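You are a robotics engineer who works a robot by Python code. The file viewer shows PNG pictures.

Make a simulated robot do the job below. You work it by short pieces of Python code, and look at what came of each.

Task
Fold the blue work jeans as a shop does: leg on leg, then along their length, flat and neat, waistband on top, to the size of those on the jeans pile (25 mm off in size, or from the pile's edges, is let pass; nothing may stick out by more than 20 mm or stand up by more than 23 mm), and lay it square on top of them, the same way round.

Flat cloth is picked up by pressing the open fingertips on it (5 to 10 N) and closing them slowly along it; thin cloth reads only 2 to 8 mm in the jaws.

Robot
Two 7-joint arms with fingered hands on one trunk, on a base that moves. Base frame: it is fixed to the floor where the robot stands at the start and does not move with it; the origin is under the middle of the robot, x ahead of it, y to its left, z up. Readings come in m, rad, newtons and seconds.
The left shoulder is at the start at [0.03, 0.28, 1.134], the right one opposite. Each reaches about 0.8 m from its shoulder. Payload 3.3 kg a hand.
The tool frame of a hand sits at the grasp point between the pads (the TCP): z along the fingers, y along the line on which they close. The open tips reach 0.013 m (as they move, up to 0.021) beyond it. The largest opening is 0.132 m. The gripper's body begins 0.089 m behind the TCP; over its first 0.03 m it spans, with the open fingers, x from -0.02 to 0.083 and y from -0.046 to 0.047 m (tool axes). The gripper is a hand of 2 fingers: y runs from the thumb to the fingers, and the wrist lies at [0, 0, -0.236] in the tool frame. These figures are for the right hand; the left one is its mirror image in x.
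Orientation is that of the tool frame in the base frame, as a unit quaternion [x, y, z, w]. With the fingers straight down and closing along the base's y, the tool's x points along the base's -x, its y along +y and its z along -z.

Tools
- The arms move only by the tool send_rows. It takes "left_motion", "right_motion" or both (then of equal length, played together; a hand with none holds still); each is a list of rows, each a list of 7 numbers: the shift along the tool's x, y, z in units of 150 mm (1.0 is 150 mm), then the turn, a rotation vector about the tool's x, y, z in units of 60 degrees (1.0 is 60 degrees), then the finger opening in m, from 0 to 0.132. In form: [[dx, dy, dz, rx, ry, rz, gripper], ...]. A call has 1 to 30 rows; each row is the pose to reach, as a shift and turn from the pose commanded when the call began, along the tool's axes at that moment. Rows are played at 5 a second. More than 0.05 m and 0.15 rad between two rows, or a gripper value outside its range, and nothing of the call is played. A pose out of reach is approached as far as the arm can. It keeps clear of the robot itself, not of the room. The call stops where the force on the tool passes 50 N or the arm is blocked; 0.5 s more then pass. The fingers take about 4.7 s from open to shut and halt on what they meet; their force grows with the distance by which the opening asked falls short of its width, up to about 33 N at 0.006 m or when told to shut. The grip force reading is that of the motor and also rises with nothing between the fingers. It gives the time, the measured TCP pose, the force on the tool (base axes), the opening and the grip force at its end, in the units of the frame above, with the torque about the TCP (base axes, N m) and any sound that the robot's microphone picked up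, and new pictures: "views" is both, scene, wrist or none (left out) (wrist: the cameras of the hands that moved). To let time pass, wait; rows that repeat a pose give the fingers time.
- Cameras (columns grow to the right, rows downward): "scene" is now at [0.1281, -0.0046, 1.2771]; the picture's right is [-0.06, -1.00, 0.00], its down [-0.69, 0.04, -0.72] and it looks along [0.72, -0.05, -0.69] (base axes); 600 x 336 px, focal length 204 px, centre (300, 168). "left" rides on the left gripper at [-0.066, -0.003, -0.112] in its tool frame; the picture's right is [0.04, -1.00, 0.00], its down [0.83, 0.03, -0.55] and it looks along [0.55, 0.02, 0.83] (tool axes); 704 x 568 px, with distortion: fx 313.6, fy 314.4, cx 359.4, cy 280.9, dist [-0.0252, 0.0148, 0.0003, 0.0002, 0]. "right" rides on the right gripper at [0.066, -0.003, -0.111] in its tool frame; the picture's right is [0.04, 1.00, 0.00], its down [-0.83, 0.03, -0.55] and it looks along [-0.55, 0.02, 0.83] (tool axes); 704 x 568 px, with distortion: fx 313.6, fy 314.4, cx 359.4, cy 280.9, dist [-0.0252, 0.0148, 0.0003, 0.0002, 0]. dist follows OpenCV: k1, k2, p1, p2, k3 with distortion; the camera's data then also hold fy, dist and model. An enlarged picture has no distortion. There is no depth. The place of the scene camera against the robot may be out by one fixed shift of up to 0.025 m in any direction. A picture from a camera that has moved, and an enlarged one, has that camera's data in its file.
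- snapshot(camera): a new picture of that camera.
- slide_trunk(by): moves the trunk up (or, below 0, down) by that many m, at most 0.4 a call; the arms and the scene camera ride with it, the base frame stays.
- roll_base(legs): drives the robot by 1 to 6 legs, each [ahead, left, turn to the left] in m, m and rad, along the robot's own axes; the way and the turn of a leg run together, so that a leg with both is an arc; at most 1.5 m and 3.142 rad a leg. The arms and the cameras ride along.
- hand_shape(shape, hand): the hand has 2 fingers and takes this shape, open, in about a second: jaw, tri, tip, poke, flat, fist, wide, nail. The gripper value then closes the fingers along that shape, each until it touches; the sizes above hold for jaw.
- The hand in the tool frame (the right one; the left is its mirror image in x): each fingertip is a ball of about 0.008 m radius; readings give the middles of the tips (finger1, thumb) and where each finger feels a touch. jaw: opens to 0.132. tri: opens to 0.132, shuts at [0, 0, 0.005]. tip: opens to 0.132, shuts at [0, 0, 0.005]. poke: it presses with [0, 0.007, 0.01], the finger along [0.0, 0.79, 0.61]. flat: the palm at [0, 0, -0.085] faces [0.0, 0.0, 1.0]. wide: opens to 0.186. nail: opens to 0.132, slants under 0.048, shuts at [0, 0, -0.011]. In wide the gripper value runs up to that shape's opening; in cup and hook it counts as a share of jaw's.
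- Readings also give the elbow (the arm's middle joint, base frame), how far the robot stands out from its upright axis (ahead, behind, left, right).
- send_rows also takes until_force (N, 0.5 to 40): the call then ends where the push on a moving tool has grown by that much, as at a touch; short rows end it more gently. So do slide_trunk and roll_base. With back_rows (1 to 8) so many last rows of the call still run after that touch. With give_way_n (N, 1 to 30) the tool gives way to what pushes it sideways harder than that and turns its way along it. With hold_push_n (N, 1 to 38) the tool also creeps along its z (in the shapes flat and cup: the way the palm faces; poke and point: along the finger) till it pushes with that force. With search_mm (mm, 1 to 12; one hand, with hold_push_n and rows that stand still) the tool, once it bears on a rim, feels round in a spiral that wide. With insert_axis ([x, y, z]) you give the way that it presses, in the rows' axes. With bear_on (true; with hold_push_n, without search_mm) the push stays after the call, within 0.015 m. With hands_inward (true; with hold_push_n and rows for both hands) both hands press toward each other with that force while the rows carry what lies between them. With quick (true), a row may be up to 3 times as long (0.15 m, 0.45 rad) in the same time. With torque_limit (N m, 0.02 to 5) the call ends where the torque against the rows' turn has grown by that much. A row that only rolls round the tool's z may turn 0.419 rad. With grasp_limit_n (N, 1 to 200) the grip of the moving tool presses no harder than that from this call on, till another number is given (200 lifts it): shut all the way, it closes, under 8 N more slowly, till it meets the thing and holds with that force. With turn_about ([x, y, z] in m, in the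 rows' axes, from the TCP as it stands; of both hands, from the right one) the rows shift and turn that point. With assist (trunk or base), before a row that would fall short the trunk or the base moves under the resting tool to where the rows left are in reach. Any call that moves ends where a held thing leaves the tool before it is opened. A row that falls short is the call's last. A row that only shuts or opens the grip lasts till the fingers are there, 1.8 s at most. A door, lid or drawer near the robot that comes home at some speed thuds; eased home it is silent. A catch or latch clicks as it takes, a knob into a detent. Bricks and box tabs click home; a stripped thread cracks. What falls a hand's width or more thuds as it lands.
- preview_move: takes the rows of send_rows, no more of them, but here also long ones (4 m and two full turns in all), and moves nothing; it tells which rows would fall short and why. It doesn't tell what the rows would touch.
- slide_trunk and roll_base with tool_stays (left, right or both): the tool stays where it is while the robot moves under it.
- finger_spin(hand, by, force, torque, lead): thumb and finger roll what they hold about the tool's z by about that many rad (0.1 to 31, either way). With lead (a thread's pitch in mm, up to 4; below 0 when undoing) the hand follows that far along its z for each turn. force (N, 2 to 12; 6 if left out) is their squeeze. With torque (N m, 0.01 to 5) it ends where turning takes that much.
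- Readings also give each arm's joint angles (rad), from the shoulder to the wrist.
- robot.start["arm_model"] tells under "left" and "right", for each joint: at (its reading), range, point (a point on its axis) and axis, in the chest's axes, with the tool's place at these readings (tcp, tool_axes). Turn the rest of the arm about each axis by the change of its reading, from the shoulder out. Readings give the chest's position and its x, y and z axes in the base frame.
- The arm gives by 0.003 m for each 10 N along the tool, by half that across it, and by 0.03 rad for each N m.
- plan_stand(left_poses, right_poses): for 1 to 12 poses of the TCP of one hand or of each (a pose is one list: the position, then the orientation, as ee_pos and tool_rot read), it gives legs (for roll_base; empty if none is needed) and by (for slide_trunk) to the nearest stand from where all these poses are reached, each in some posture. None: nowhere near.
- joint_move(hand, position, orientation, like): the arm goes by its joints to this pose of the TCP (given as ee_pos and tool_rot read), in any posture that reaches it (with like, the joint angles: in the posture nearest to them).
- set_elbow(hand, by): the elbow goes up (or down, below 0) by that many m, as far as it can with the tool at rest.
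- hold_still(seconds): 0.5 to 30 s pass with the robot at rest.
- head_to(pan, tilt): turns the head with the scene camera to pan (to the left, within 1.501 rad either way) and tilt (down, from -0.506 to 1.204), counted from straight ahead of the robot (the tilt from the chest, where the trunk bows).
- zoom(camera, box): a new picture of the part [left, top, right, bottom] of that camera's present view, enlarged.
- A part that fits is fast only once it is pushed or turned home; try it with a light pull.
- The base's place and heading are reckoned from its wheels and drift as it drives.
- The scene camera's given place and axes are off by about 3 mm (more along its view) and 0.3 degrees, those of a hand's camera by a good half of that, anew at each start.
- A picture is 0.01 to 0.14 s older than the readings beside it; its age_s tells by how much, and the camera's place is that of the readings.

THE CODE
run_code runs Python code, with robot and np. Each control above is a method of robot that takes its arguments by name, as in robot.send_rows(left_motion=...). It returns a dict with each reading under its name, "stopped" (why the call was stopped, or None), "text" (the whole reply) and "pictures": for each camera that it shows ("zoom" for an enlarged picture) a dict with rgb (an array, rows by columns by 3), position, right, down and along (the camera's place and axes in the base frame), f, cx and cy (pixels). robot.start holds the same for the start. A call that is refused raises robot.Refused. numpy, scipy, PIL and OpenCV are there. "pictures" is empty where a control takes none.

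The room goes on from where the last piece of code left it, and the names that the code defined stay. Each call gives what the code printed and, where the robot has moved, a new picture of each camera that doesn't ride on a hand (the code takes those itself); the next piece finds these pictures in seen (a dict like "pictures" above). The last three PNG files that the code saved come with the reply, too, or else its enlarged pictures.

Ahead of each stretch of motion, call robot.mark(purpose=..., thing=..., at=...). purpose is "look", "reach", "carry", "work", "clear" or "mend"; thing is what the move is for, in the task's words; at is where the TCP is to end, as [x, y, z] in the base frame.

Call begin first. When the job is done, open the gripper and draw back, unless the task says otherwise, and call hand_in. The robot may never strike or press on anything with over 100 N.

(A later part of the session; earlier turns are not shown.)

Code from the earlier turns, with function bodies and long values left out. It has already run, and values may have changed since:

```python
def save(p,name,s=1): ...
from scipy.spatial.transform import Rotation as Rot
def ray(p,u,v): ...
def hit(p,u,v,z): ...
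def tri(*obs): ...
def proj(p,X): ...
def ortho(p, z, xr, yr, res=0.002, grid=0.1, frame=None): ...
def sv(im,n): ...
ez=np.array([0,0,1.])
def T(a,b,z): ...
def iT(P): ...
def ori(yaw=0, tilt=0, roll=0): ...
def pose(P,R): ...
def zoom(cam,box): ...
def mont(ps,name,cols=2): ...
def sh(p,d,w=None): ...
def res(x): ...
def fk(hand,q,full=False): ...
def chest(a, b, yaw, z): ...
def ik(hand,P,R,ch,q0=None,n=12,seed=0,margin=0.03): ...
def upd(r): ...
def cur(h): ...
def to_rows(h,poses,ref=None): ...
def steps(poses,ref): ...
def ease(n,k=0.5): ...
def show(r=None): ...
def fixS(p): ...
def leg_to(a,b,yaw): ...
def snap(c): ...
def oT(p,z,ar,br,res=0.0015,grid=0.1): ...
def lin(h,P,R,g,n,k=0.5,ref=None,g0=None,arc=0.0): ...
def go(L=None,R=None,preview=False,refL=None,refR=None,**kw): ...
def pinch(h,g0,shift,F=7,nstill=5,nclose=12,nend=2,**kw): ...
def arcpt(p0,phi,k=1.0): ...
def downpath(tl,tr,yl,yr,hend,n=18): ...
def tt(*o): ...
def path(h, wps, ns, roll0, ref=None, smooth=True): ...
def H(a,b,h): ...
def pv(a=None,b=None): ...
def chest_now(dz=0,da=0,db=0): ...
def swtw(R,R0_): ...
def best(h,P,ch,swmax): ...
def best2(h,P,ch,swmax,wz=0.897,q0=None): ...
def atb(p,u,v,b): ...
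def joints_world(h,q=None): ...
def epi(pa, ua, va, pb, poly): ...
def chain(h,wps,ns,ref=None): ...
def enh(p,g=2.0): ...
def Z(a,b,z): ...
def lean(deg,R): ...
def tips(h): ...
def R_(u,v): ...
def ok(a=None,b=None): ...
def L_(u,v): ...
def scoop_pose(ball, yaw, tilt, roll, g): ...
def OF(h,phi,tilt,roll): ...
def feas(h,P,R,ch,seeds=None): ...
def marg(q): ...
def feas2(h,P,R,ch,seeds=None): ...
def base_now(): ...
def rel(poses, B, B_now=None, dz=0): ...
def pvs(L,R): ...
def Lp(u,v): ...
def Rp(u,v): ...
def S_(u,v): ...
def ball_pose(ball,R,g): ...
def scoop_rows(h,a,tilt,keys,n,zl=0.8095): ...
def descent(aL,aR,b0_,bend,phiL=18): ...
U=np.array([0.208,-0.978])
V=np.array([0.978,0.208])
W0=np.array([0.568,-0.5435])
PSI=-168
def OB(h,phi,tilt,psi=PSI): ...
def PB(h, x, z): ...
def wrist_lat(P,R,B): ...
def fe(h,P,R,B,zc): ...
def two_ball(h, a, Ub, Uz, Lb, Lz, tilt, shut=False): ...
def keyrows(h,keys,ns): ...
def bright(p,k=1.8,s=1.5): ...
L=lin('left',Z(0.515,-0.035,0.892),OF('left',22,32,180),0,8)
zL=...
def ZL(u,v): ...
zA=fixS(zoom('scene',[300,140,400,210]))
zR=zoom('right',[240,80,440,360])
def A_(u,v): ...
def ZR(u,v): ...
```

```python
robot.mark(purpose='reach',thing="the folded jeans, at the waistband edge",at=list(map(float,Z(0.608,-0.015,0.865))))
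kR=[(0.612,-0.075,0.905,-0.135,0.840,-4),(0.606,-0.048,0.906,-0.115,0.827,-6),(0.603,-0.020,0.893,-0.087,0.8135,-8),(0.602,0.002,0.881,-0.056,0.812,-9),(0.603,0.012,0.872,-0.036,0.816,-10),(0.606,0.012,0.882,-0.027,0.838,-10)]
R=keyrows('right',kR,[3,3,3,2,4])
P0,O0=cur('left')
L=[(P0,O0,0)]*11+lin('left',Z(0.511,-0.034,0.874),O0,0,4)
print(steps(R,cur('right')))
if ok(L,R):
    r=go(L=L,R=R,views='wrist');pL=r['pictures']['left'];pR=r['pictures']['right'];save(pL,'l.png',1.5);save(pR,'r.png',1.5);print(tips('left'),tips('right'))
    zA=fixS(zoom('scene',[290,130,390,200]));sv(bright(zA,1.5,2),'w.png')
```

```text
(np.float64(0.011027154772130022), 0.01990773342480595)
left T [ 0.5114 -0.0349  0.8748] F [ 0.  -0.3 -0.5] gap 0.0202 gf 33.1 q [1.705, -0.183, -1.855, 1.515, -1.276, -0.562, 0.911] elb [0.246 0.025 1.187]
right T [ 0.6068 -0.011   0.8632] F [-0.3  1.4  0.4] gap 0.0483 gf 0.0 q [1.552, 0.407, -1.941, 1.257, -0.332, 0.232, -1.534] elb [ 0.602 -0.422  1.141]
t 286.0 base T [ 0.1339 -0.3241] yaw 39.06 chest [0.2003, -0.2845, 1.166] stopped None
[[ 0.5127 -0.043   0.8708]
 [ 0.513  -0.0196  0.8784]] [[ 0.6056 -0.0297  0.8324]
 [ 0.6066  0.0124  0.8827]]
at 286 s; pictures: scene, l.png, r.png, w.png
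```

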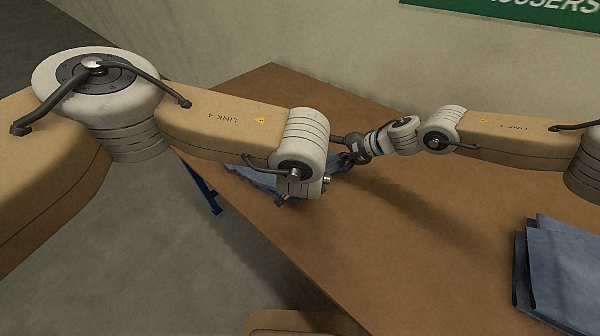

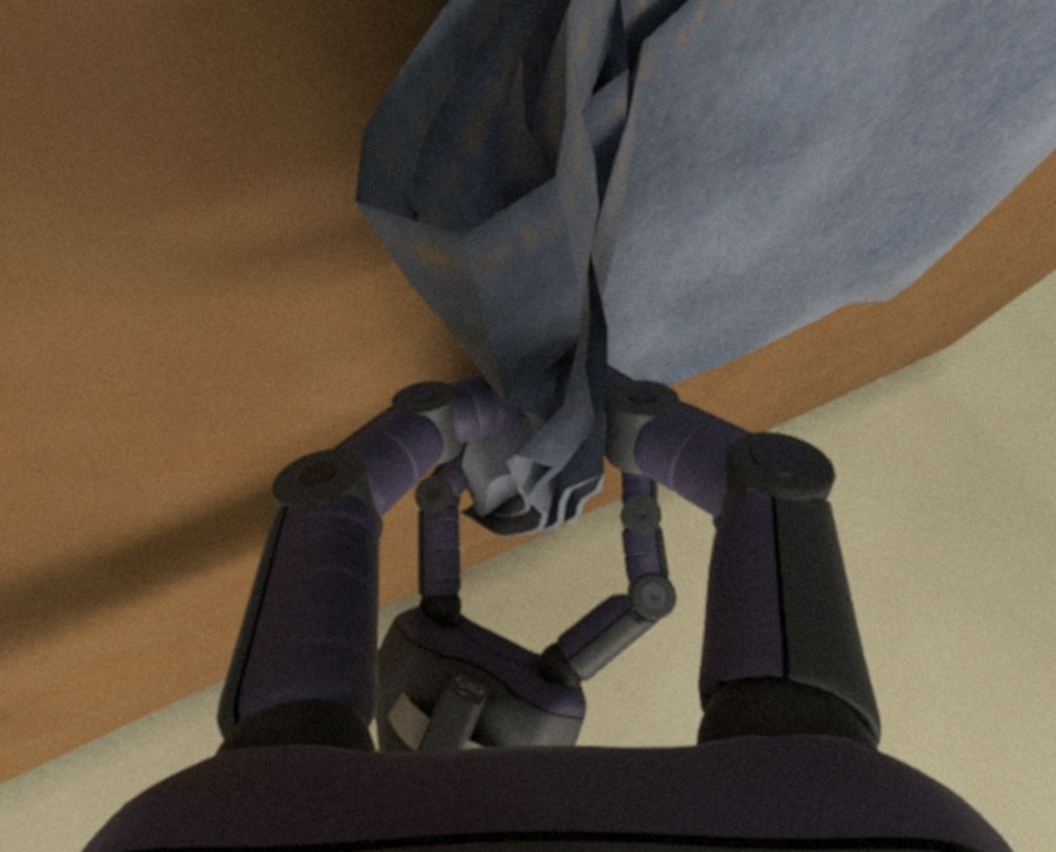

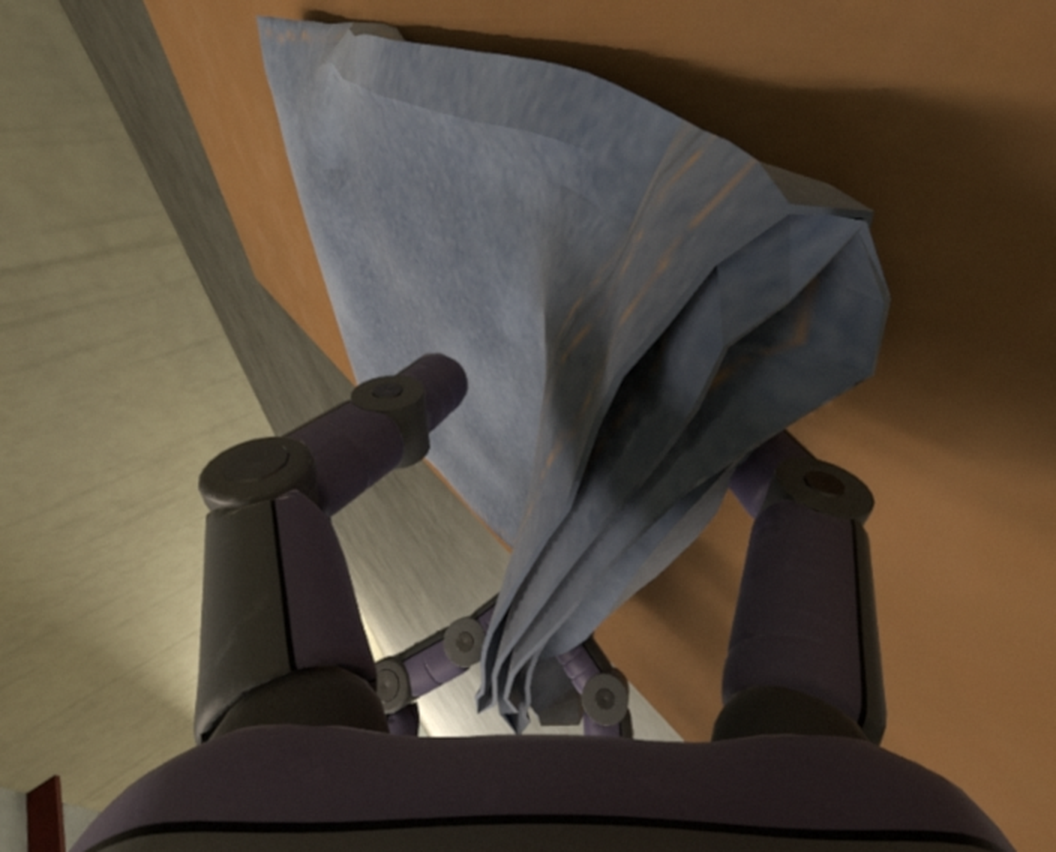

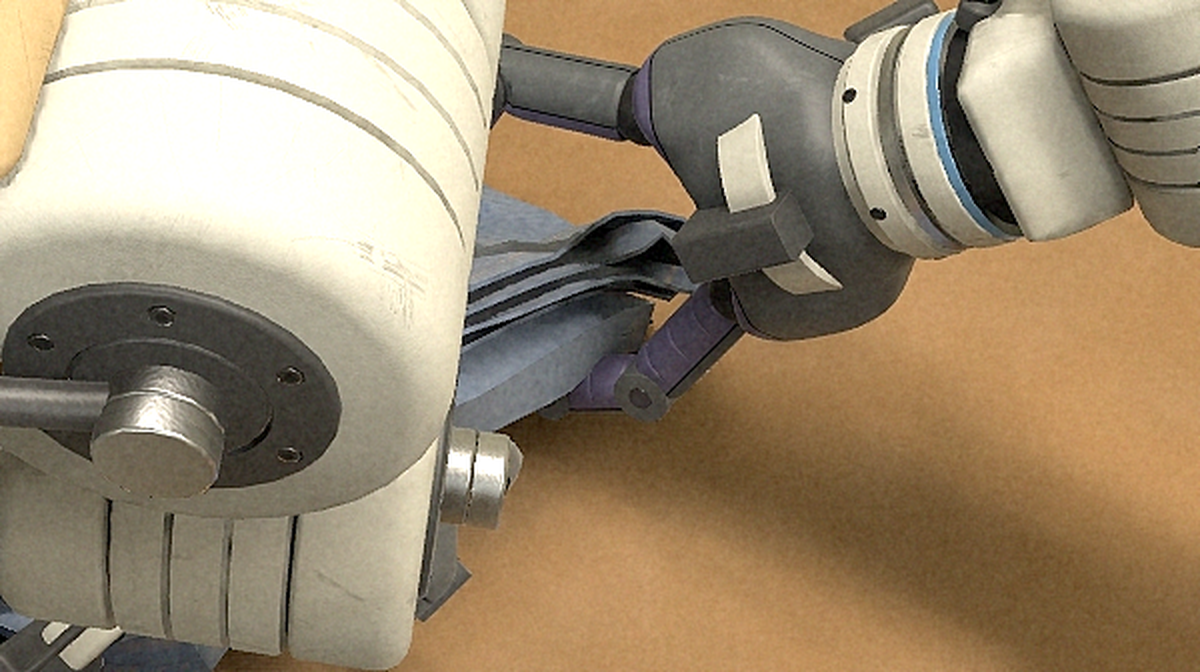

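```python
kR=[(0.606,0.012,0.882,-0.028,0.836,-10),(0.607,0.002,0.873,-0.025,0.842,-10),(0.608,-0.008,0.864,-0.022,0.848,-10)]
R=keyrows('right',kR,[4,4]);R+=[(R[-1][0],R[-1][1],0)]*3
if ok(None,R):
    r=go(R=R,views='wrist');pR=r['pictures']['right'];pL=snap('left');save(pL,'l.png',1.5);save(pR,'r.png',1.5);print(tips('left'),tips('right'))
    zA=fixS(zoom('scene',[290,130,390,200]));sv(bright(zA,1.5,2),'w.png')
```

```text
left T [ 0.5116 -0.0349  0.8743] F [ 0.4 -0.1 -0.8] gap 0.0202 gf 33.0 q [1.705, -0.183, -1.855, 1.513, -1.272, -0.562, 0.909] elb [0.246 0.025 1.186]
right T [ 0.6085 -0.0186  0.8579] F [-2.2  2.   1.3] gap 0.017 gf 32.9 q [1.536, 0.436, -1.943, 1.279, -0.309, 0.227, -1.553] elb [ 0.604 -0.431  1.137]
t 289.2 base T [ 0.1339 -0.3241] yaw 39.06 chest [0.2002, -0.2845, 1.166] stopped None
[[ 0.5129 -0.0429  0.8703]
 [ 0.5132 -0.0196  0.8779]] [[ 0.6079 -0.0249  0.8462]
 [ 0.6079 -0.0102  0.865 ]]
at 289 s; pictures: scene, l.png, r.png, w.png
```

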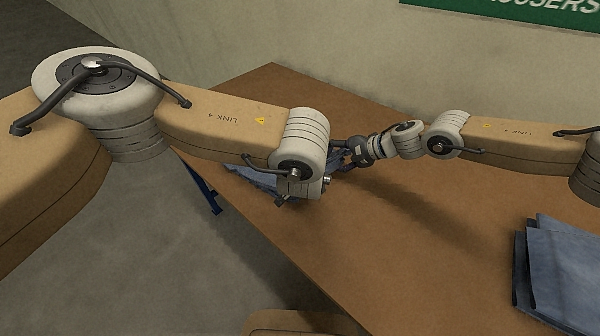

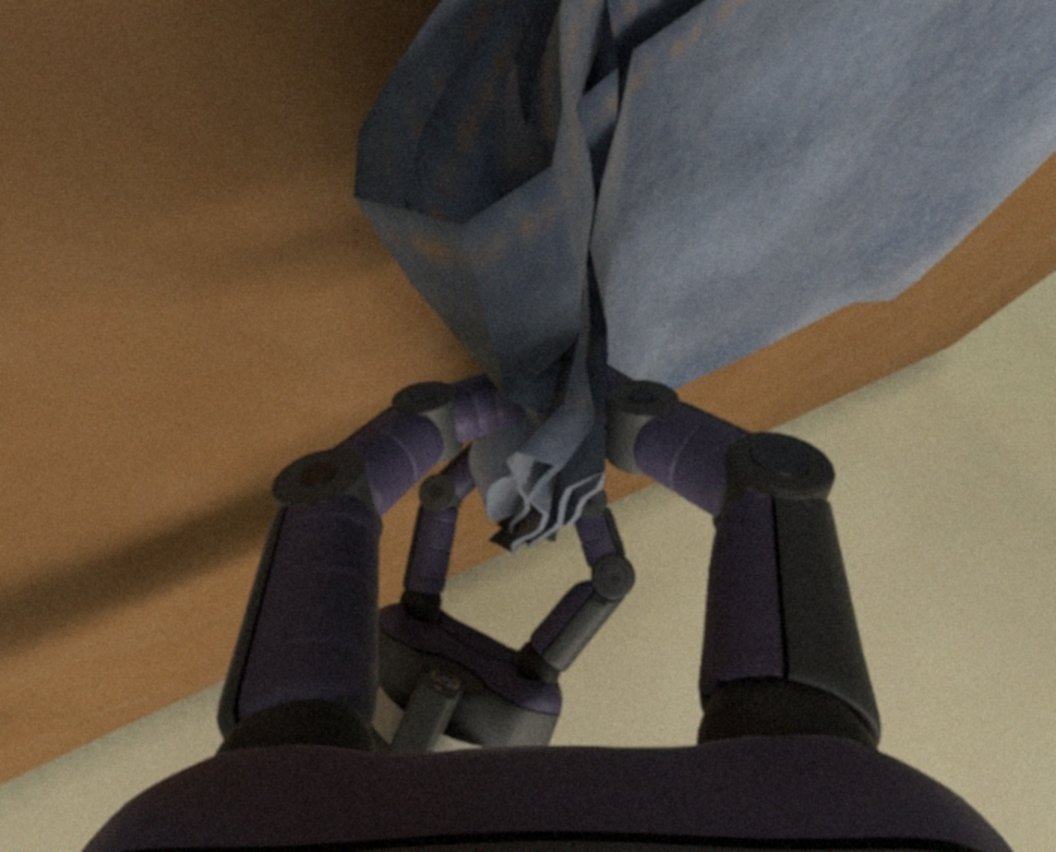

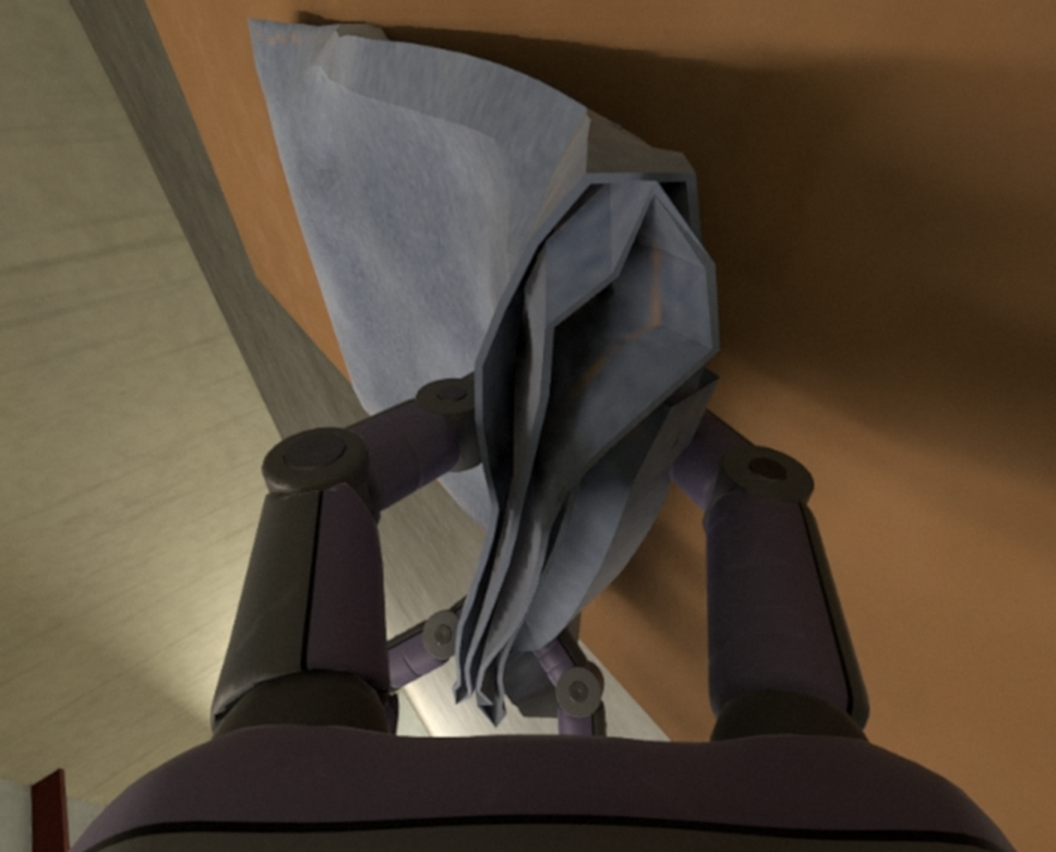

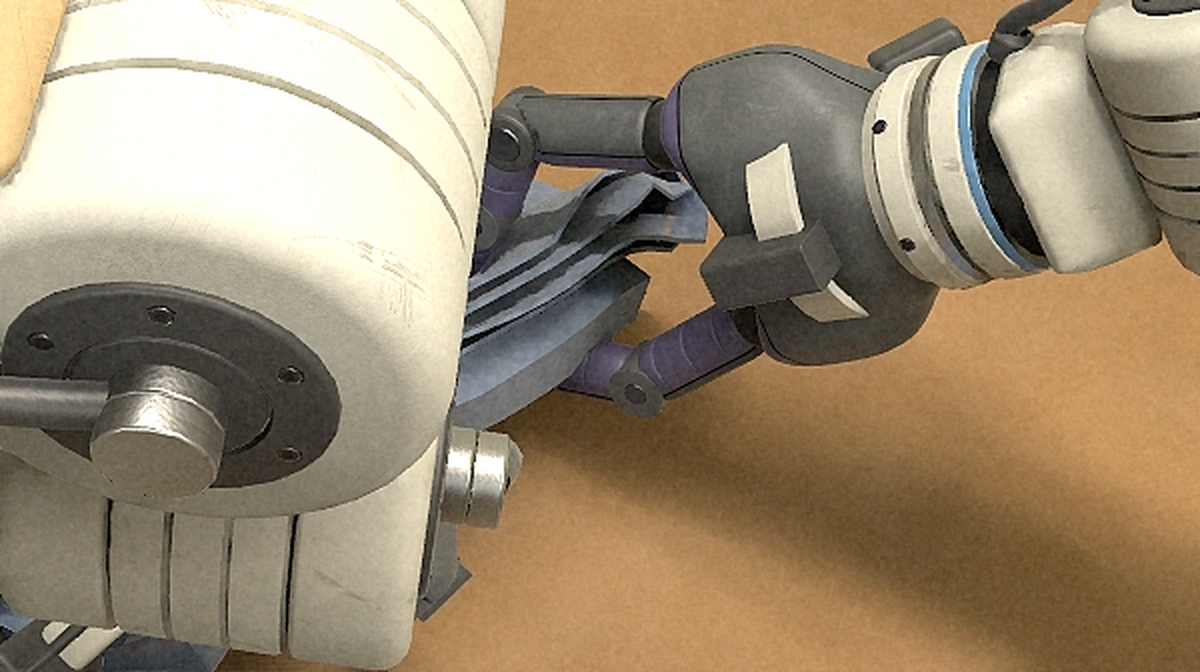

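```python
PR0,OR0=cur('right')
R=lin('right',Z(0.606,0.000,0.905),OF('right',40,-10,180),0,6)
L=lin('left',Z(0.511,-0.022,0.892),OF('left',22,32,180),0,6)
kL=[(0.5125,-0.010,0.894,-0.030,0.886,32),(0.511,-0.004,0.893,-0.048,0.878,32),(0.509,0.004,0.888,-0.072,0.858,32),(0.507,0.012,0.878,-0.082,0.830,32)]
Lk=keyrows('left',kL,[4,5,4]);L+=Lk;R+=[R[-1]]*len(Lk)
print(steps(L,cur('left')),[round(l[2],3) for l in L])
if ok(L,R):
    r=go(L=L,R=R,views='wrist');pL=r['pictures']['left'];pR=r['pictures']['right'];save(pL,'l.png',1.5);save(pR,'r.png',1.5);print(tips('left'),tips('right'))
    zA=fixS(zoom('scene',[220,110,390,230]));sv(bright(zA,1.5,2),'w.png')
```

```text
(np.float64(0.005661378596276664), 0.038869307109564356) [np.float64(0.0), np.float64(0.0), np.float64(0.0), np.float64(0.0), np.float64(0.0), np.float64(0.0), np.float64(0.012), np.float64(0.019), np.float64(0.025), np.float64(0.031), np.float64(0.038), np.float64(0.046), np.float64(0.053), np.float64(0.06), np.float64(0.067), np.float64(0.073), np.float64(0.079), np.float64(0.085), np.float64(0.091)]
left T [ 0.5039 -0.0364  0.8577] F [ 0.2  0.2 -0.3] gap 0.089 gf 0.1 q [1.665, -0.246, -1.904, 1.494, -1.326, -0.623, 0.955] elb [0.253 0.009 1.174]
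right T [6.066e-01 2.000e-04 9.054e-01] F [-1.5  2.1 -1.8] gap 0.0154 gf 32.7 q [1.705, 0.286, -1.948, 1.148, -0.548, 0.354, -1.431] elb [ 0.588 -0.389  1.185]
t 293.6 base T [ 0.1339 -0.3241] yaw 39.06 chest [0.2002, -0.2841, 1.166] stopped None
[[ 0.5063 -0.0819  0.8294]
 [ 0.5078  0.013   0.878 ]] [[ 0.6062 -0.0071  0.8944]
 [ 0.6063  0.0093  0.9107]]
at 295 s; pictures: scene, l.png, r.png, w.png
```

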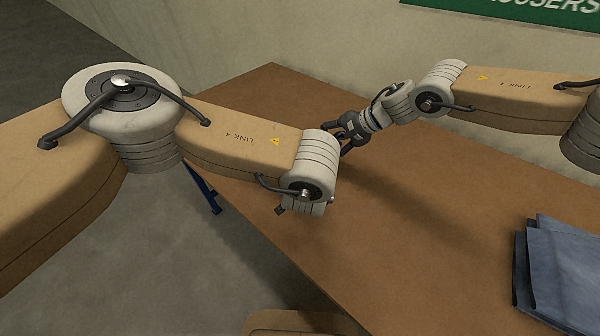

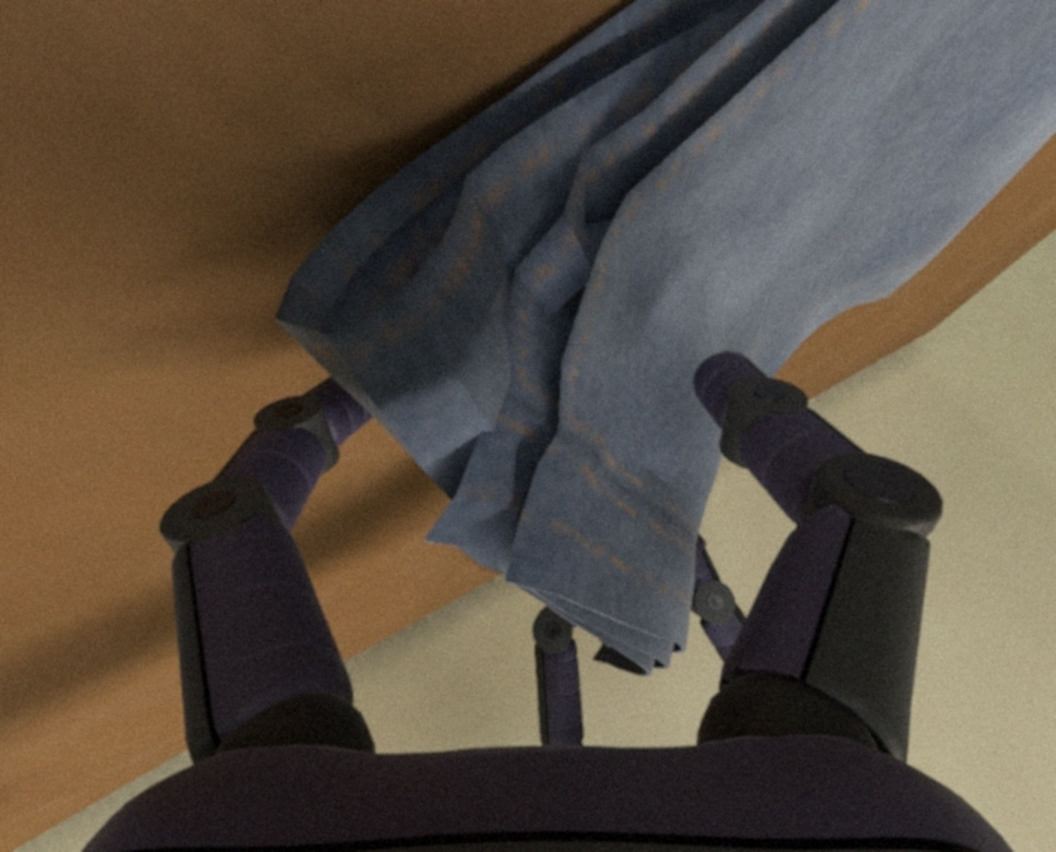

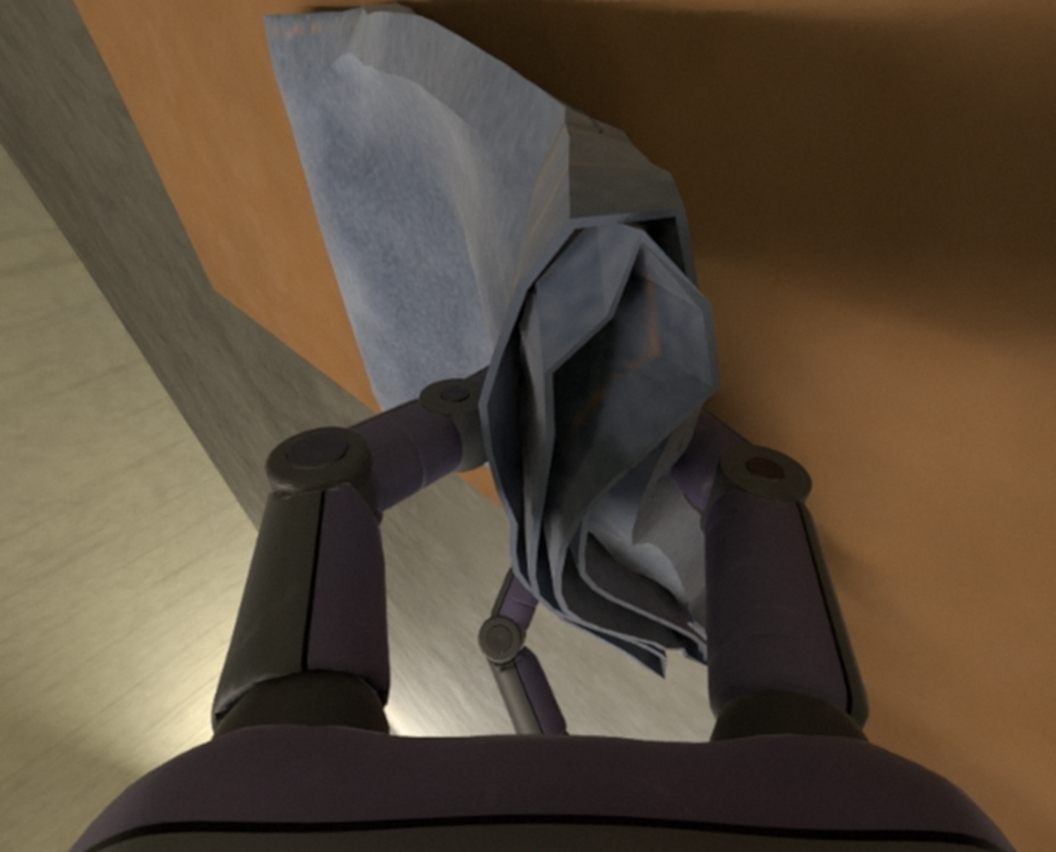

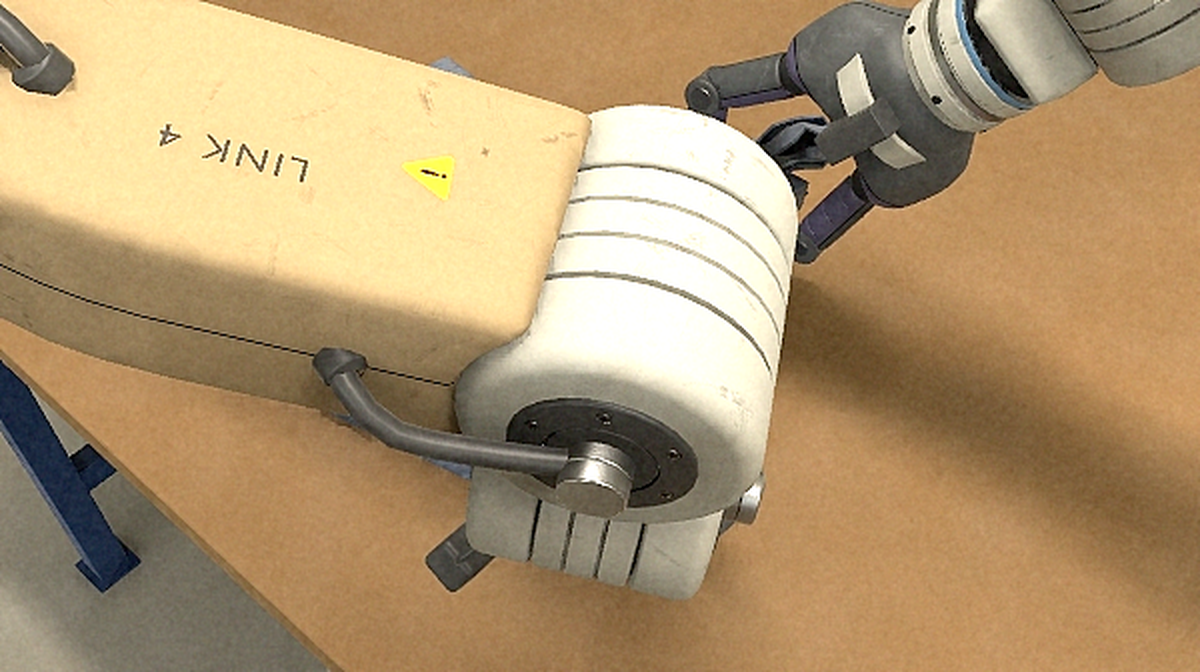

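```python
tt(Lp(507,580),Rp(665,676));tt(Lp(427,540),Rp(707,662))
for u,v in [(278,320),(370,415),(450,495)]:
    print(u,v,[iT(hit(*Lp(u,v),z)).round(3).tolist() for z in (0.82,0.835,0.85,0.865)])
for u,v in [(558,432),(562,370),(515,420)]:
    print(u,v,[iT(hit(*Lp(u,v),z)).round(3).tolist() for z in (0.85,0.86,0.87,0.88)])
P_,O_=cur('left');print('cam',iT(pL['position']).round(3))
```

```text
[ 0.499  -0.0639  0.897 ] [0.0015 0.0015]
[ 0.4962 -0.075   0.8806] [0.0025 0.0025]
278 320 [[0.48, -0.087, 0.82], [0.465, -0.083, 0.835], [0.45, -0.078, 0.85], [0.436, -0.074, 0.865]]
370 415 [[0.536, -0.085, 0.82], [0.512, -0.081, 0.835], [0.488, -0.077, 0.85], [0.464, -0.073, 0.865]]
450 495 [[0.647, -0.08, 0.82], [0.605, -0.077, 0.835], [0.564, -0.074, 0.85], [0.522, -0.071, 0.865]]
558 432 [[0.556, -0.026, 0.85], [0.529, -0.032, 0.86], [0.503, -0.037, 0.87], [0.476, -0.043, 0.88]]
562 370 [[0.511, -0.025, 0.85], [0.491, -0.031, 0.86], [0.472, -0.036, 0.87], [0.452, -0.042, 0.88]]
515 420 [[0.528, -0.042, 0.85], [0.506, -0.045, 0.86], [0.484, -0.048, 0.87], [0.461, -0.051, 0.88]]
cam [ 0.389 -0.061  0.912]
at 295 s; pictures: none, as the robot has not moved
```

```python
kL=[(0.507,0.012,0.878,-0.082,0.830,32),(0.508,0.020,0.870,-0.070,0.8145,32),(0.509,0.026,0.862,-0.044,0.8135,32),(0.509,0.020,0.862,-0.034,0.824,32),(0.509,0.004,0.859,-0.030,0.836,32),(0.509,-0.008,0.856,-0.027,0.843,32)]
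L=keyrows('left',kL,[3,4,3,4,3]);L+=[(L[-1][0],L[-1][1],0)]*3
print(steps(L,cur('left')),[round(float(l[2]),3) for l in L])
if ok(L):
    r=go(L=L,views='wrist');pL=r['pictures']['left'];pR=snap('right');save(pL,'l.png',1.5);save(pR,'r.png',1.5);print(tips('left'),tips('right'))
    print('span',np.linalg.norm(cur('left')[0]-cur('right')[0]))
```

```text
(np.float64(0.005681094552237544), 0.03995712977218076) [0.092, 0.093, 0.091, 0.086, 0.081, 0.075, 0.07, 0.065, 0.058, 0.051, 0.045, 0.039, 0.032, 0.026, 0.02, 0.014, 0.008, 0.0, 0.0, 0.0]
left T [ 0.5069 -0.02    0.8522] F [-0.2  1.2 -1.3] gap 0.02 gf 32.7 q [1.611, -0.304, -1.939, 1.407, -1.403, -0.721, 0.937] elb [ 0.258 -0.007  1.157]
right T [ 6.063e-01 -3.000e-04  9.053e-01] F [-1.   1.2 -1. ] gap 0.0154 gf 33.0 q [1.707, 0.286, -1.948, 1.154, -0.55, 0.353, -1.429] elb [ 0.588 -0.39   1.185]
t 300.7 base T [ 0.1339 -0.3241] yaw 39.06 chest [0.2003, -0.2841, 1.1658] stopped None
[[ 0.5078 -0.0282  0.8463]
 [ 0.5085 -0.0076  0.8587]] [[ 0.6059 -0.0076  0.8943]
 [ 0.606   0.0089  0.9106]]
span 0.11443801815830272
at 301 s; pictures: scene, l.png, r.png
```

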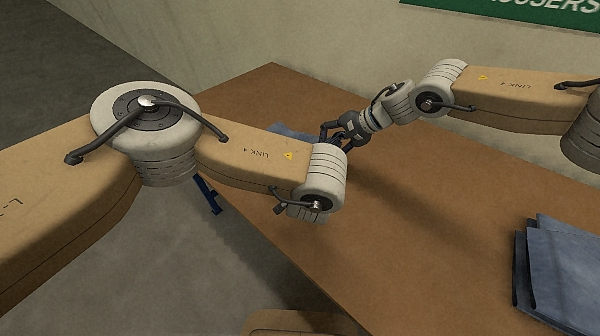

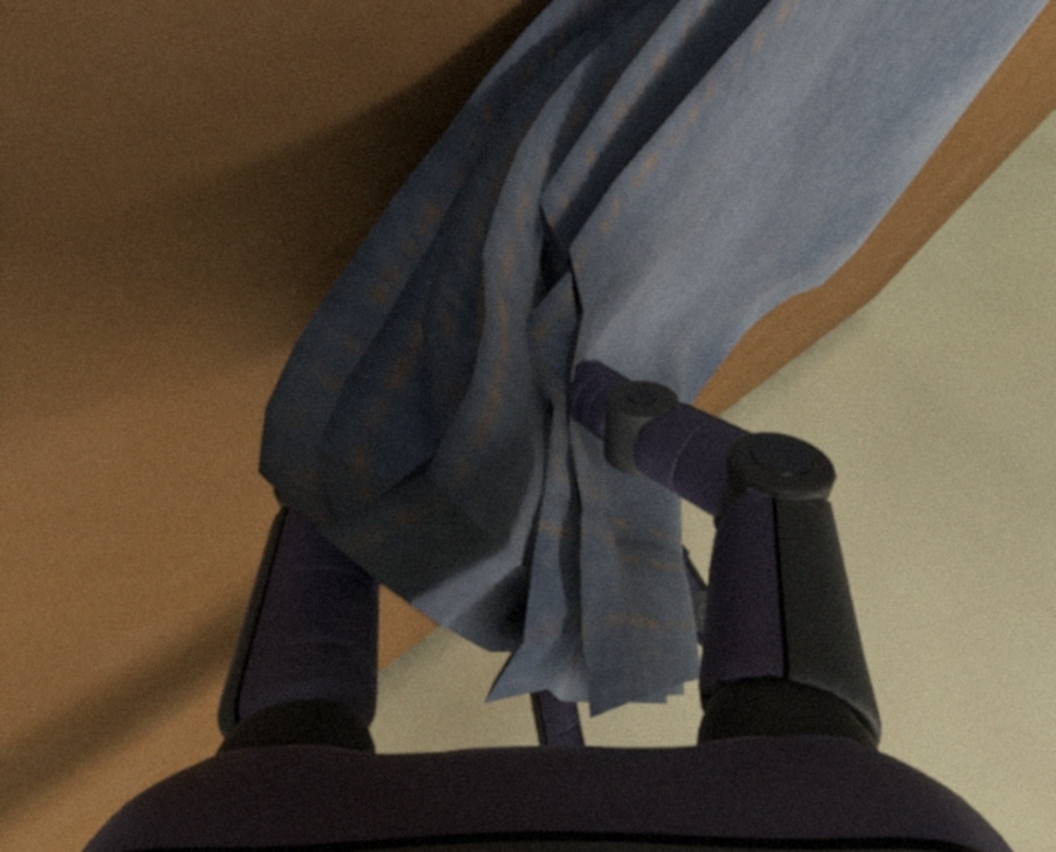

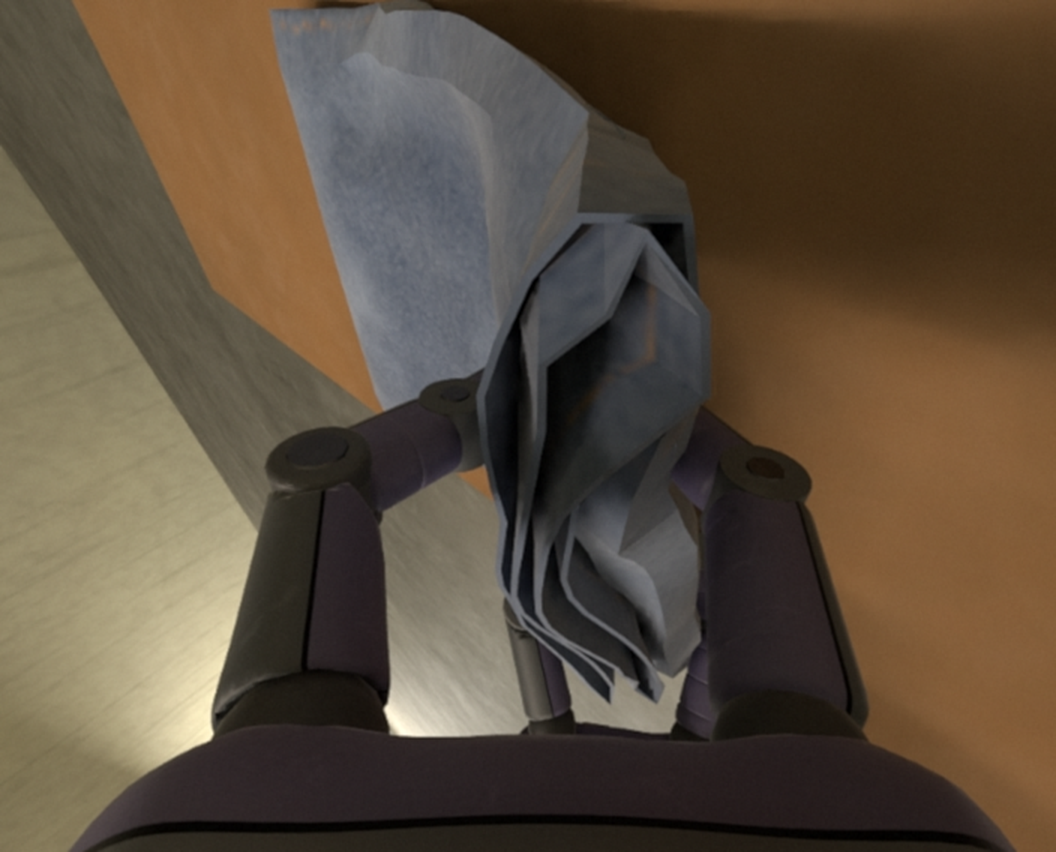

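```python
SPAN=0.110
def pair(C,psi,pl,tl,pr,tr,s=None,dz=0):
    s=s or SPAN;e=np.array([np.cos(np.radians(psi)),np.sin(np.radians(psi)),0]);C=np.array(C,float)
    Rz=Rot.from_euler('z',np.radians(psi))
    return (Z(*(C-e*s/2+[0,0,-dz/2])),Rz*OF('left',pl,tl,180),0),(Z(*(C+e*s/2+[0,0,dz/2])),Rz*OF('right',pr,tr,180),0)
def CP(x,z,y=0.121):
    p=W0+V*y+U*x;return (p[0],p[1],z)
def toB(C,psi,B,N):
    # pair centre and yaw meant for stand B -> for stand N
    d=np.radians(N[2]-B[2]);c,s=np.cos(d),np.sin(d);x,y=C[0]-B[0],C[1]-B[1]
    return (N[0]+c*x-s*y,N[1]+s*x+c*y,C[2]),psi+N[2]-B[2]
N=base_now()
B3=(0.19,-0.50,-28)
Cs,ps_=toB(CP(0.345,1.21),PSI,B3,N);print(np.round(Cs,3),ps_)
Cm,_=toB(CP(0.20,1.05),PSI,B3,N);print(np.round(Cm,3))
def test(states,dz=0):
    L=[];R=[]
    for st in states:
        l,r_=pair(*st);L.append((l[0]-ez*dz,l[1],0));R.append((r_[0]-ez*dz,r_[1],0))
    return pvs(L,R)
S=[((0.557,0.02,0.94),0,22,28,30,-8),((0.557,0.05,1.05),0,15,25,25,-8),((0.56,0.05,1.15),0,10,22,25,-8),
   ((0.59,0.0,1.19),-25,15,15,22,-12),((0.63,-0.07,1.21),-51,25,5,20,-20),((0.70,-0.16,1.21),-76,40,-8,18,-28),(Cs,ps_,55,-20,18,-36),(Cm,ps_,55,-20,18,-36)]
for dz in (0,0.085,0.15):
    print(dz,test(S,dz))
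```

```text
[0.683 0.06  1.21 ] -100.9380802645922
[0.541 0.088 1.05 ]
0 left hand would fall short: row 4, 5, 6, 7, 8 (row 4: the arm would meet the robot's body; short by 0.043 m and 0.314 rad; another posture of the arm reaches the last pose; with assist the robot looks for a place from which the rows are in reach)
right hand would fall short: row 2, 3, 4, 5, 7 (row 2: joint 3 at its end (1 is at the shoulder); short by 0.042 m and 0.035 rad; another posture of the arm reaches the last pose; with assist the robot looks for a place from which the rows are in reach)
0.085 left hand would fall short: row 4, 5, 6, 7 (row 4: the arm would meet the robot's body; short by 0.015 m and 0.122 rad; another posture of the arm reaches the last pose; with assist the robot looks for a place from which the rows are in reach)
right hand would fall short: row 2, 3, 4 (row 2: joint 3 at its end (1 is at the shoulder); short by 0.033 m and 0.035 rad; another posture of the arm reaches the last pose; with assist the robot looks for a place from which the rows are in reach)
0.15 left hand would fall short: row 5, 6, 7 (row 5: the arm would meet the robot's body; short by 0.073 m and 0.436 rad; another posture of the arm reaches the last pose; with assist the robot looks for a place from which the rows are in reach)
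right hand would fall short: row 2, 3 (row 2: joint 3 at its end (1 is at the shoulder); short by 0.048 m and 0.052 rad; another posture of the arm reaches the last pose; with assist the robot looks for a place from which the rows are in reach)
at 304 s; pictures: scene
```

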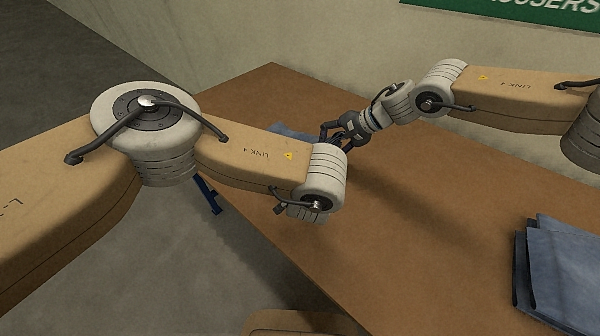

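```python
def rf(f,l,z,psr,B=None):
    B=B or base_now();y=np.radians(B[2]);return (B[0]+f*np.cos(y)-l*np.sin(y),B[1]+f*np.sin(y)+l*np.cos(y),z),psr+B[2]
def torf(C,psi,B):
    y=np.radians(B[2]);x,yy=C[0]-B[0],C[1]-B[1];return (round(x*np.cos(y)+yy*np.sin(y),3),round(-x*np.sin(y)+yy*np.cos(y),3),C[2],round(psi-B[2],1))
def wr(st):
    out=[]
    for p in pair(*st):
        w=iT(p[0]-p[1].apply([0,0,0.236]));out.append(torf(w,0,base_now())[:2]+(round(w[2],2),))
    return np.array(out).round(2).tolist()
print(torf((0.557,-0.01,0.88),0,N))
for B3 in [(0.19,-0.53,-28),(0.19,-0.56,-25)]:
  e1=torf(CP(0.345,1.21),PSI,B3);e2=torf(CP(0.21,1.06),PSI,B3);print(B3,e1,e2)
  S=[(*rf(0.535,-0.012,0.95,-39),22,30,42,-6),(*rf(0.54,-0.008,1.05,-39),15,28,45,-4),(*rf(0.55,-0.008,1.15,-42),15,26,45,-4),
   (*rf(0.58,-0.01,1.19,-65),25,18,40,-10),(*rf(0.61,-0.01,1.21,-90),35,6,33,-20),(*rf(0.65,-0.015,1.21,-115),45,-8,25,-28),(*rf(*e1),55,-20,18,-36),(*rf(*e2),55,-20,18,-36)]
  for st in S:print(wr(st))
  for dz in (0,0.085,0.15):
    print(dz,test(S,dz))
```

```text
(np.float64(0.526), np.float64(-0.023), 0.88, np.float64(-39.1))
(0.19, -0.53, -28) (np.float64(0.655), np.float64(-0.021), 1.21, -140) (np.float64(0.568), np.float64(0.082), 1.06, -140)
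[[0.35, 0.04, 1.14], [0.5, -0.18, 1.12]]
[[0.38, 0.05, 1.25], [0.49, -0.18, 1.22]]
[[0.4, 0.06, 1.35], [0.49, -0.18, 1.32]]
[[0.44, 0.07, 1.39], [0.48, -0.16, 1.37]]
[[0.48, 0.07, 1.4], [0.49, -0.15, 1.4]]
[[0.51, 0.08, 1.38], [0.5, -0.13, 1.4]]
[[0.52, 0.1, 1.34], [0.47, -0.1, 1.39]]
[[0.43, 0.2, 1.19], [0.38, 0.0, 1.24]]
0 left hand would fall short: row 4, 5, 6, 7 (row 4: the arm would meet the robot's body; short by 0.011 m and 0.07 rad; another posture of the arm reaches the last pose; with assist the robot looks for a place from which the rows are in reach)
right hand would fall short: row 6, 8 (row 6: the arm would meet the robot's body; short by 0.011 m and 0.262 rad; another posture of the arm reaches the last pose; with assist the robot looks for a place from which the rows are in reach)
0.085 left hand would fall short: row 5, 6 (row 5: the arm would meet the robot's body; short by 0.005 m and 0.035 rad; another posture of the arm reaches the last pose; with assist the robot looks for a place from which the rows are in reach)
0.15 every row is in reach
(0.19, -0.56, -25) (np.float64(0.64), np.float64(-0.028), 1.21, -143) (np.float64(0.559), np.float64(0.08), 1.06, -143)
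[[0.35, 0.04, 1.14], [0.5, -0.18, 1.12]]
[[0.38, 0.05, 1.25], [0.49, -0.18, 1.22]]
[[0.4, 0.06, 1.35], [0.49, -0.18, 1.32]]
[[0.44, 0.07, 1.39], [0.48, -0.16, 1.37]]
[[0.48, 0.07, 1.4], [0.49, -0.15, 1.4]]
[[0.51, 0.08, 1.38], [0.5, -0.13, 1.4]]
[[0.51, 0.1, 1.34], [0.45, -0.1, 1.39]]
[[0.43, 0.21, 1.19], [0.37, 0.01, 1.24]]
0 left hand would fall short: row 4, 5, 6, 7 (row 4: the arm would meet the robot's body; short by 0.011 m and 0.07 rad; another posture of the arm reaches the last pose; with assist the robot looks for a place from which the rows are in reach)
right hand would fall short: row 6, 8 (row 6: the arm would meet the robot's body; short by 0.011 m and 0.262 rad; another posture of the arm reaches the last pose; with assist the robot looks for a place from which the rows are in reach)
0.085 left hand would fall short: row 5, 6 (row 5: the arm would meet the robot's body; short by 0.005 m and 0.035 rad; another posture of the arm reaches the last pose; with assist the robot looks for a place from which the rows are in reach)
0.15 every row is in reach
at 304 s; pictures: scene
```

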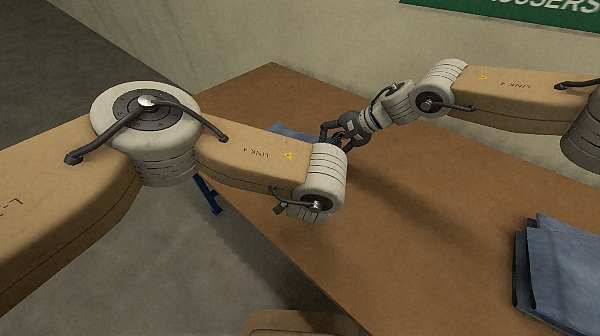

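```python
B3=(0.17,-0.545,-28)
e1=torf(CP(0.345,1.21),PSI,B3);e2=torf(CP(0.215,1.06),PSI,B3);print(e1,e2)
S=[(*rf(0.535,-0.012,1.12,-39),18,28,42,-6),(*rf(0.55,-0.008,1.17,-42),15,26,45,-4),
   (*rf(0.58,-0.01,1.19,-65),25,18,40,-10),(*rf(0.61,-0.01,1.21,-90),35,6,33,-20),(*rf(0.65,-0.015,1.21,-115),45,-8,25,-28),(*rf(*e1),55,-20,18,-36),(*rf(*e2),55,-20,18,-36)]
print(test(S,0.15))
for B4 in [(0.17,-0.36,-28),(0.17,-0.38,-22),(0.18,-0.40,-16)]:
    S2=S[:-1]+[(*rf(*torf(CP(0.215,1.06),PSI,B4)),55,-20,18,-36),(*rf(*torf(CP(0.12,0.95),PSI,B4)),50,-18,28,-34),(*rf(*torf(CP(0.055,0.875),PSI,B4)),48,-16,36,-32),(*rf(*torf(CP(-0.02,0.875),PSI,B4)),48,-16,36,-32)]
    print(B4,test(S2,0.15))
pS=snap('scene');print(iT(hit(pS,372,335,0.802)).round(4),iT(hit(pS,142.5,118.5,0.802)).round(4))
```

```text
(np.float64(0.665), np.float64(0.002), 1.21, -140) (np.float64(0.582), np.float64(0.101), 1.06, -140)
every row is in reach
(0.17, -0.36, -28) left hand would fall short: row 7 (row 7: the arm would meet the robot's body; short by 0.01 m and 0.0 rad; another posture of the arm reaches the last pose; with assist the robot looks for a place from which the rows are in reach)
right hand would fall short: row 9, 10 (row 9: the arm would meet the robot's body; short by 0.012 m and 0.017 rad; no clear posture reaches the last pose from here; it does with the base 0.071 m ahead and 0.071 to the left; it does with the tool turned by [0.087, 0.157, 0.192] rad about the base axes; with assist the robot looks for a place from which the rows are in reach)
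(0.17, -0.38, -22) left hand would fall short: row 7, 8 (row 7: the arm would meet the robot's body; short by 0.047 m and 0.017 rad; another posture of the arm reaches the last pose; with assist the robot looks for a place from which the rows are in reach)
right hand would fall short: row 10 (row 10: the arm would meet the robot's body; short by 0.05 m and 0.0 rad; no clear posture reaches the last pose from here; it does with the base 0.071 m ahead and 0.071 to the left; it does with the tool turned by [0.105, 0.14, 0.192] rad about the base axes; with assist the robot looks for a place from which the rows are in reach)
(0.18, -0.4, -16) left hand would fall short: row 7, 8 (row 7: the arm would meet the robot's body; short by 0.072 m and 0.052 rad; another posture of the arm reaches the last pose; with assist the robot looks for a place from which the rows are in reach)
right hand would fall short: row 10 (row 10: the arm would meet the robot's body; short by 0.05 m and 0.0 rad; no clear posture reaches the last pose from here; it does with the base 0.071 m ahead and 0.071 to the left; it does with the tool turned by [0.122, 0.14, 0.192] rad about the base axes; with assist the robot looks for a place from which the rows are in reach)
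[ 0.3321 -0.3218  0.802 ] [0.3202 0.7377 0.802 ]
at 304 s; pictures: scene
```

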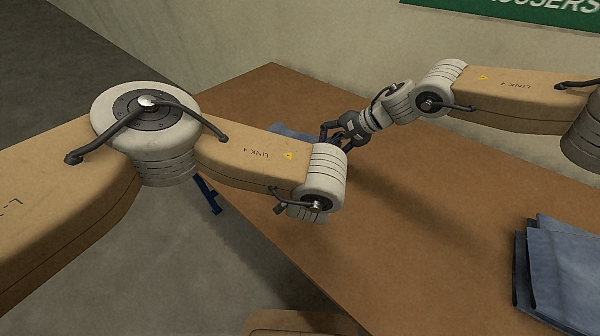

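```python
robot.mark(purpose='carry',thing="the folded jeans, to the pile",at=list(map(float,PB('right',0.055,0.875))))
def pairrows(states,ns,start=None):
    from scipy.interpolate import PchipInterpolator
    K=np.array([[*s[0],*s[1:6],(s[6] if len(s)>6 else SPAN),(s[7] if len(s)>7 else 0)] for s in states],float)
    t=np.r_[0,np.cumsum(ns)].astype(float);n=int(t[-1]);f=PchipInterpolator(t,K)
    out=[pair(k[:3],*k[3:8],k[8],k[9]) for k in f(np.minimum(ease(n,0.5)*n,n))]
    return [o[0] for o in out],[o[1] for o in out]
PL=iT(cur('left')[0]);PR=iT(cur('right')[0]);d=PR-PL
st0=(tuple((PL+PR)/2),np.degrees(np.arctan2(d[1],d[0])),34,32,40,-10,np.hypot(d[0],d[1]),d[2]);print(st0)
st1=(*rf(0.535,-0.012,0.975,-39),20,28,42,-6,0.110,0)
# the hands keep their own headings; only the line between them is squared up
L=path('left',[(Z(0.503,-0.002,0.915),OF('left',27,30,180),0),pair(*st1)[0]],[5,5],0)
R=path('right',[(Z(0.609,0.004,0.932),OF('right',41,-8,180),0),pair(*st1)[1]],[5,5],0)
print(np.round([np.linalg.norm(l[0]-r_[0]) for l,r_ in zip(L,R)],4),iT(L[-1][0]),iT(R[-1][0]))
if ok(L,R):
    r=go(L=L,R=R,views='wrist');pL=r['pictures']['left'];pR=r['pictures']['right'];save(pL,'l.png',1.5);save(pR,'r.png',1.5)
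    pS=snap('scene');save(pS,'s.png',2)
```

```text
((np.float64(0.5565760516953011), np.float64(-0.010128730387834805), np.float64(0.8787499999999999)), np.float64(11.237266592885904), 34, 32, 40, -10, np.float64(0.101372826733795), np.float64(0.053100000000000036))
[0.1125 0.1105 0.1089 0.1079 0.1075 0.1077 0.1082 0.109  0.1096 0.11  ] [0.50190652 0.00368521 0.975     ] [0.61190646 0.00380409 0.975     ]
left T [0.5014 0.0047 0.9751] F [-0.3  0.7 -4.3] gap 0.0193 gf 32.7 q [2.039, -0.066, -1.847, 1.581, -1.248, -0.168, 0.89] elb [0.213 0.042 1.281]
right T [0.6116 0.0038 0.976 ] F [-0.3  1.  -0.1] gap 0.0154 gf 32.8 q [1.862, 0.316, -1.934, 1.26, -0.6, 0.314, -1.323] elb [ 0.587 -0.401  1.23 ]
t 306.4 base T [ 0.1339 -0.3241] yaw 39.06 chest [0.2, -0.2839, 1.1666] stopped None
at 308 s; pictures: scene, l.png, r.png, s.png
```

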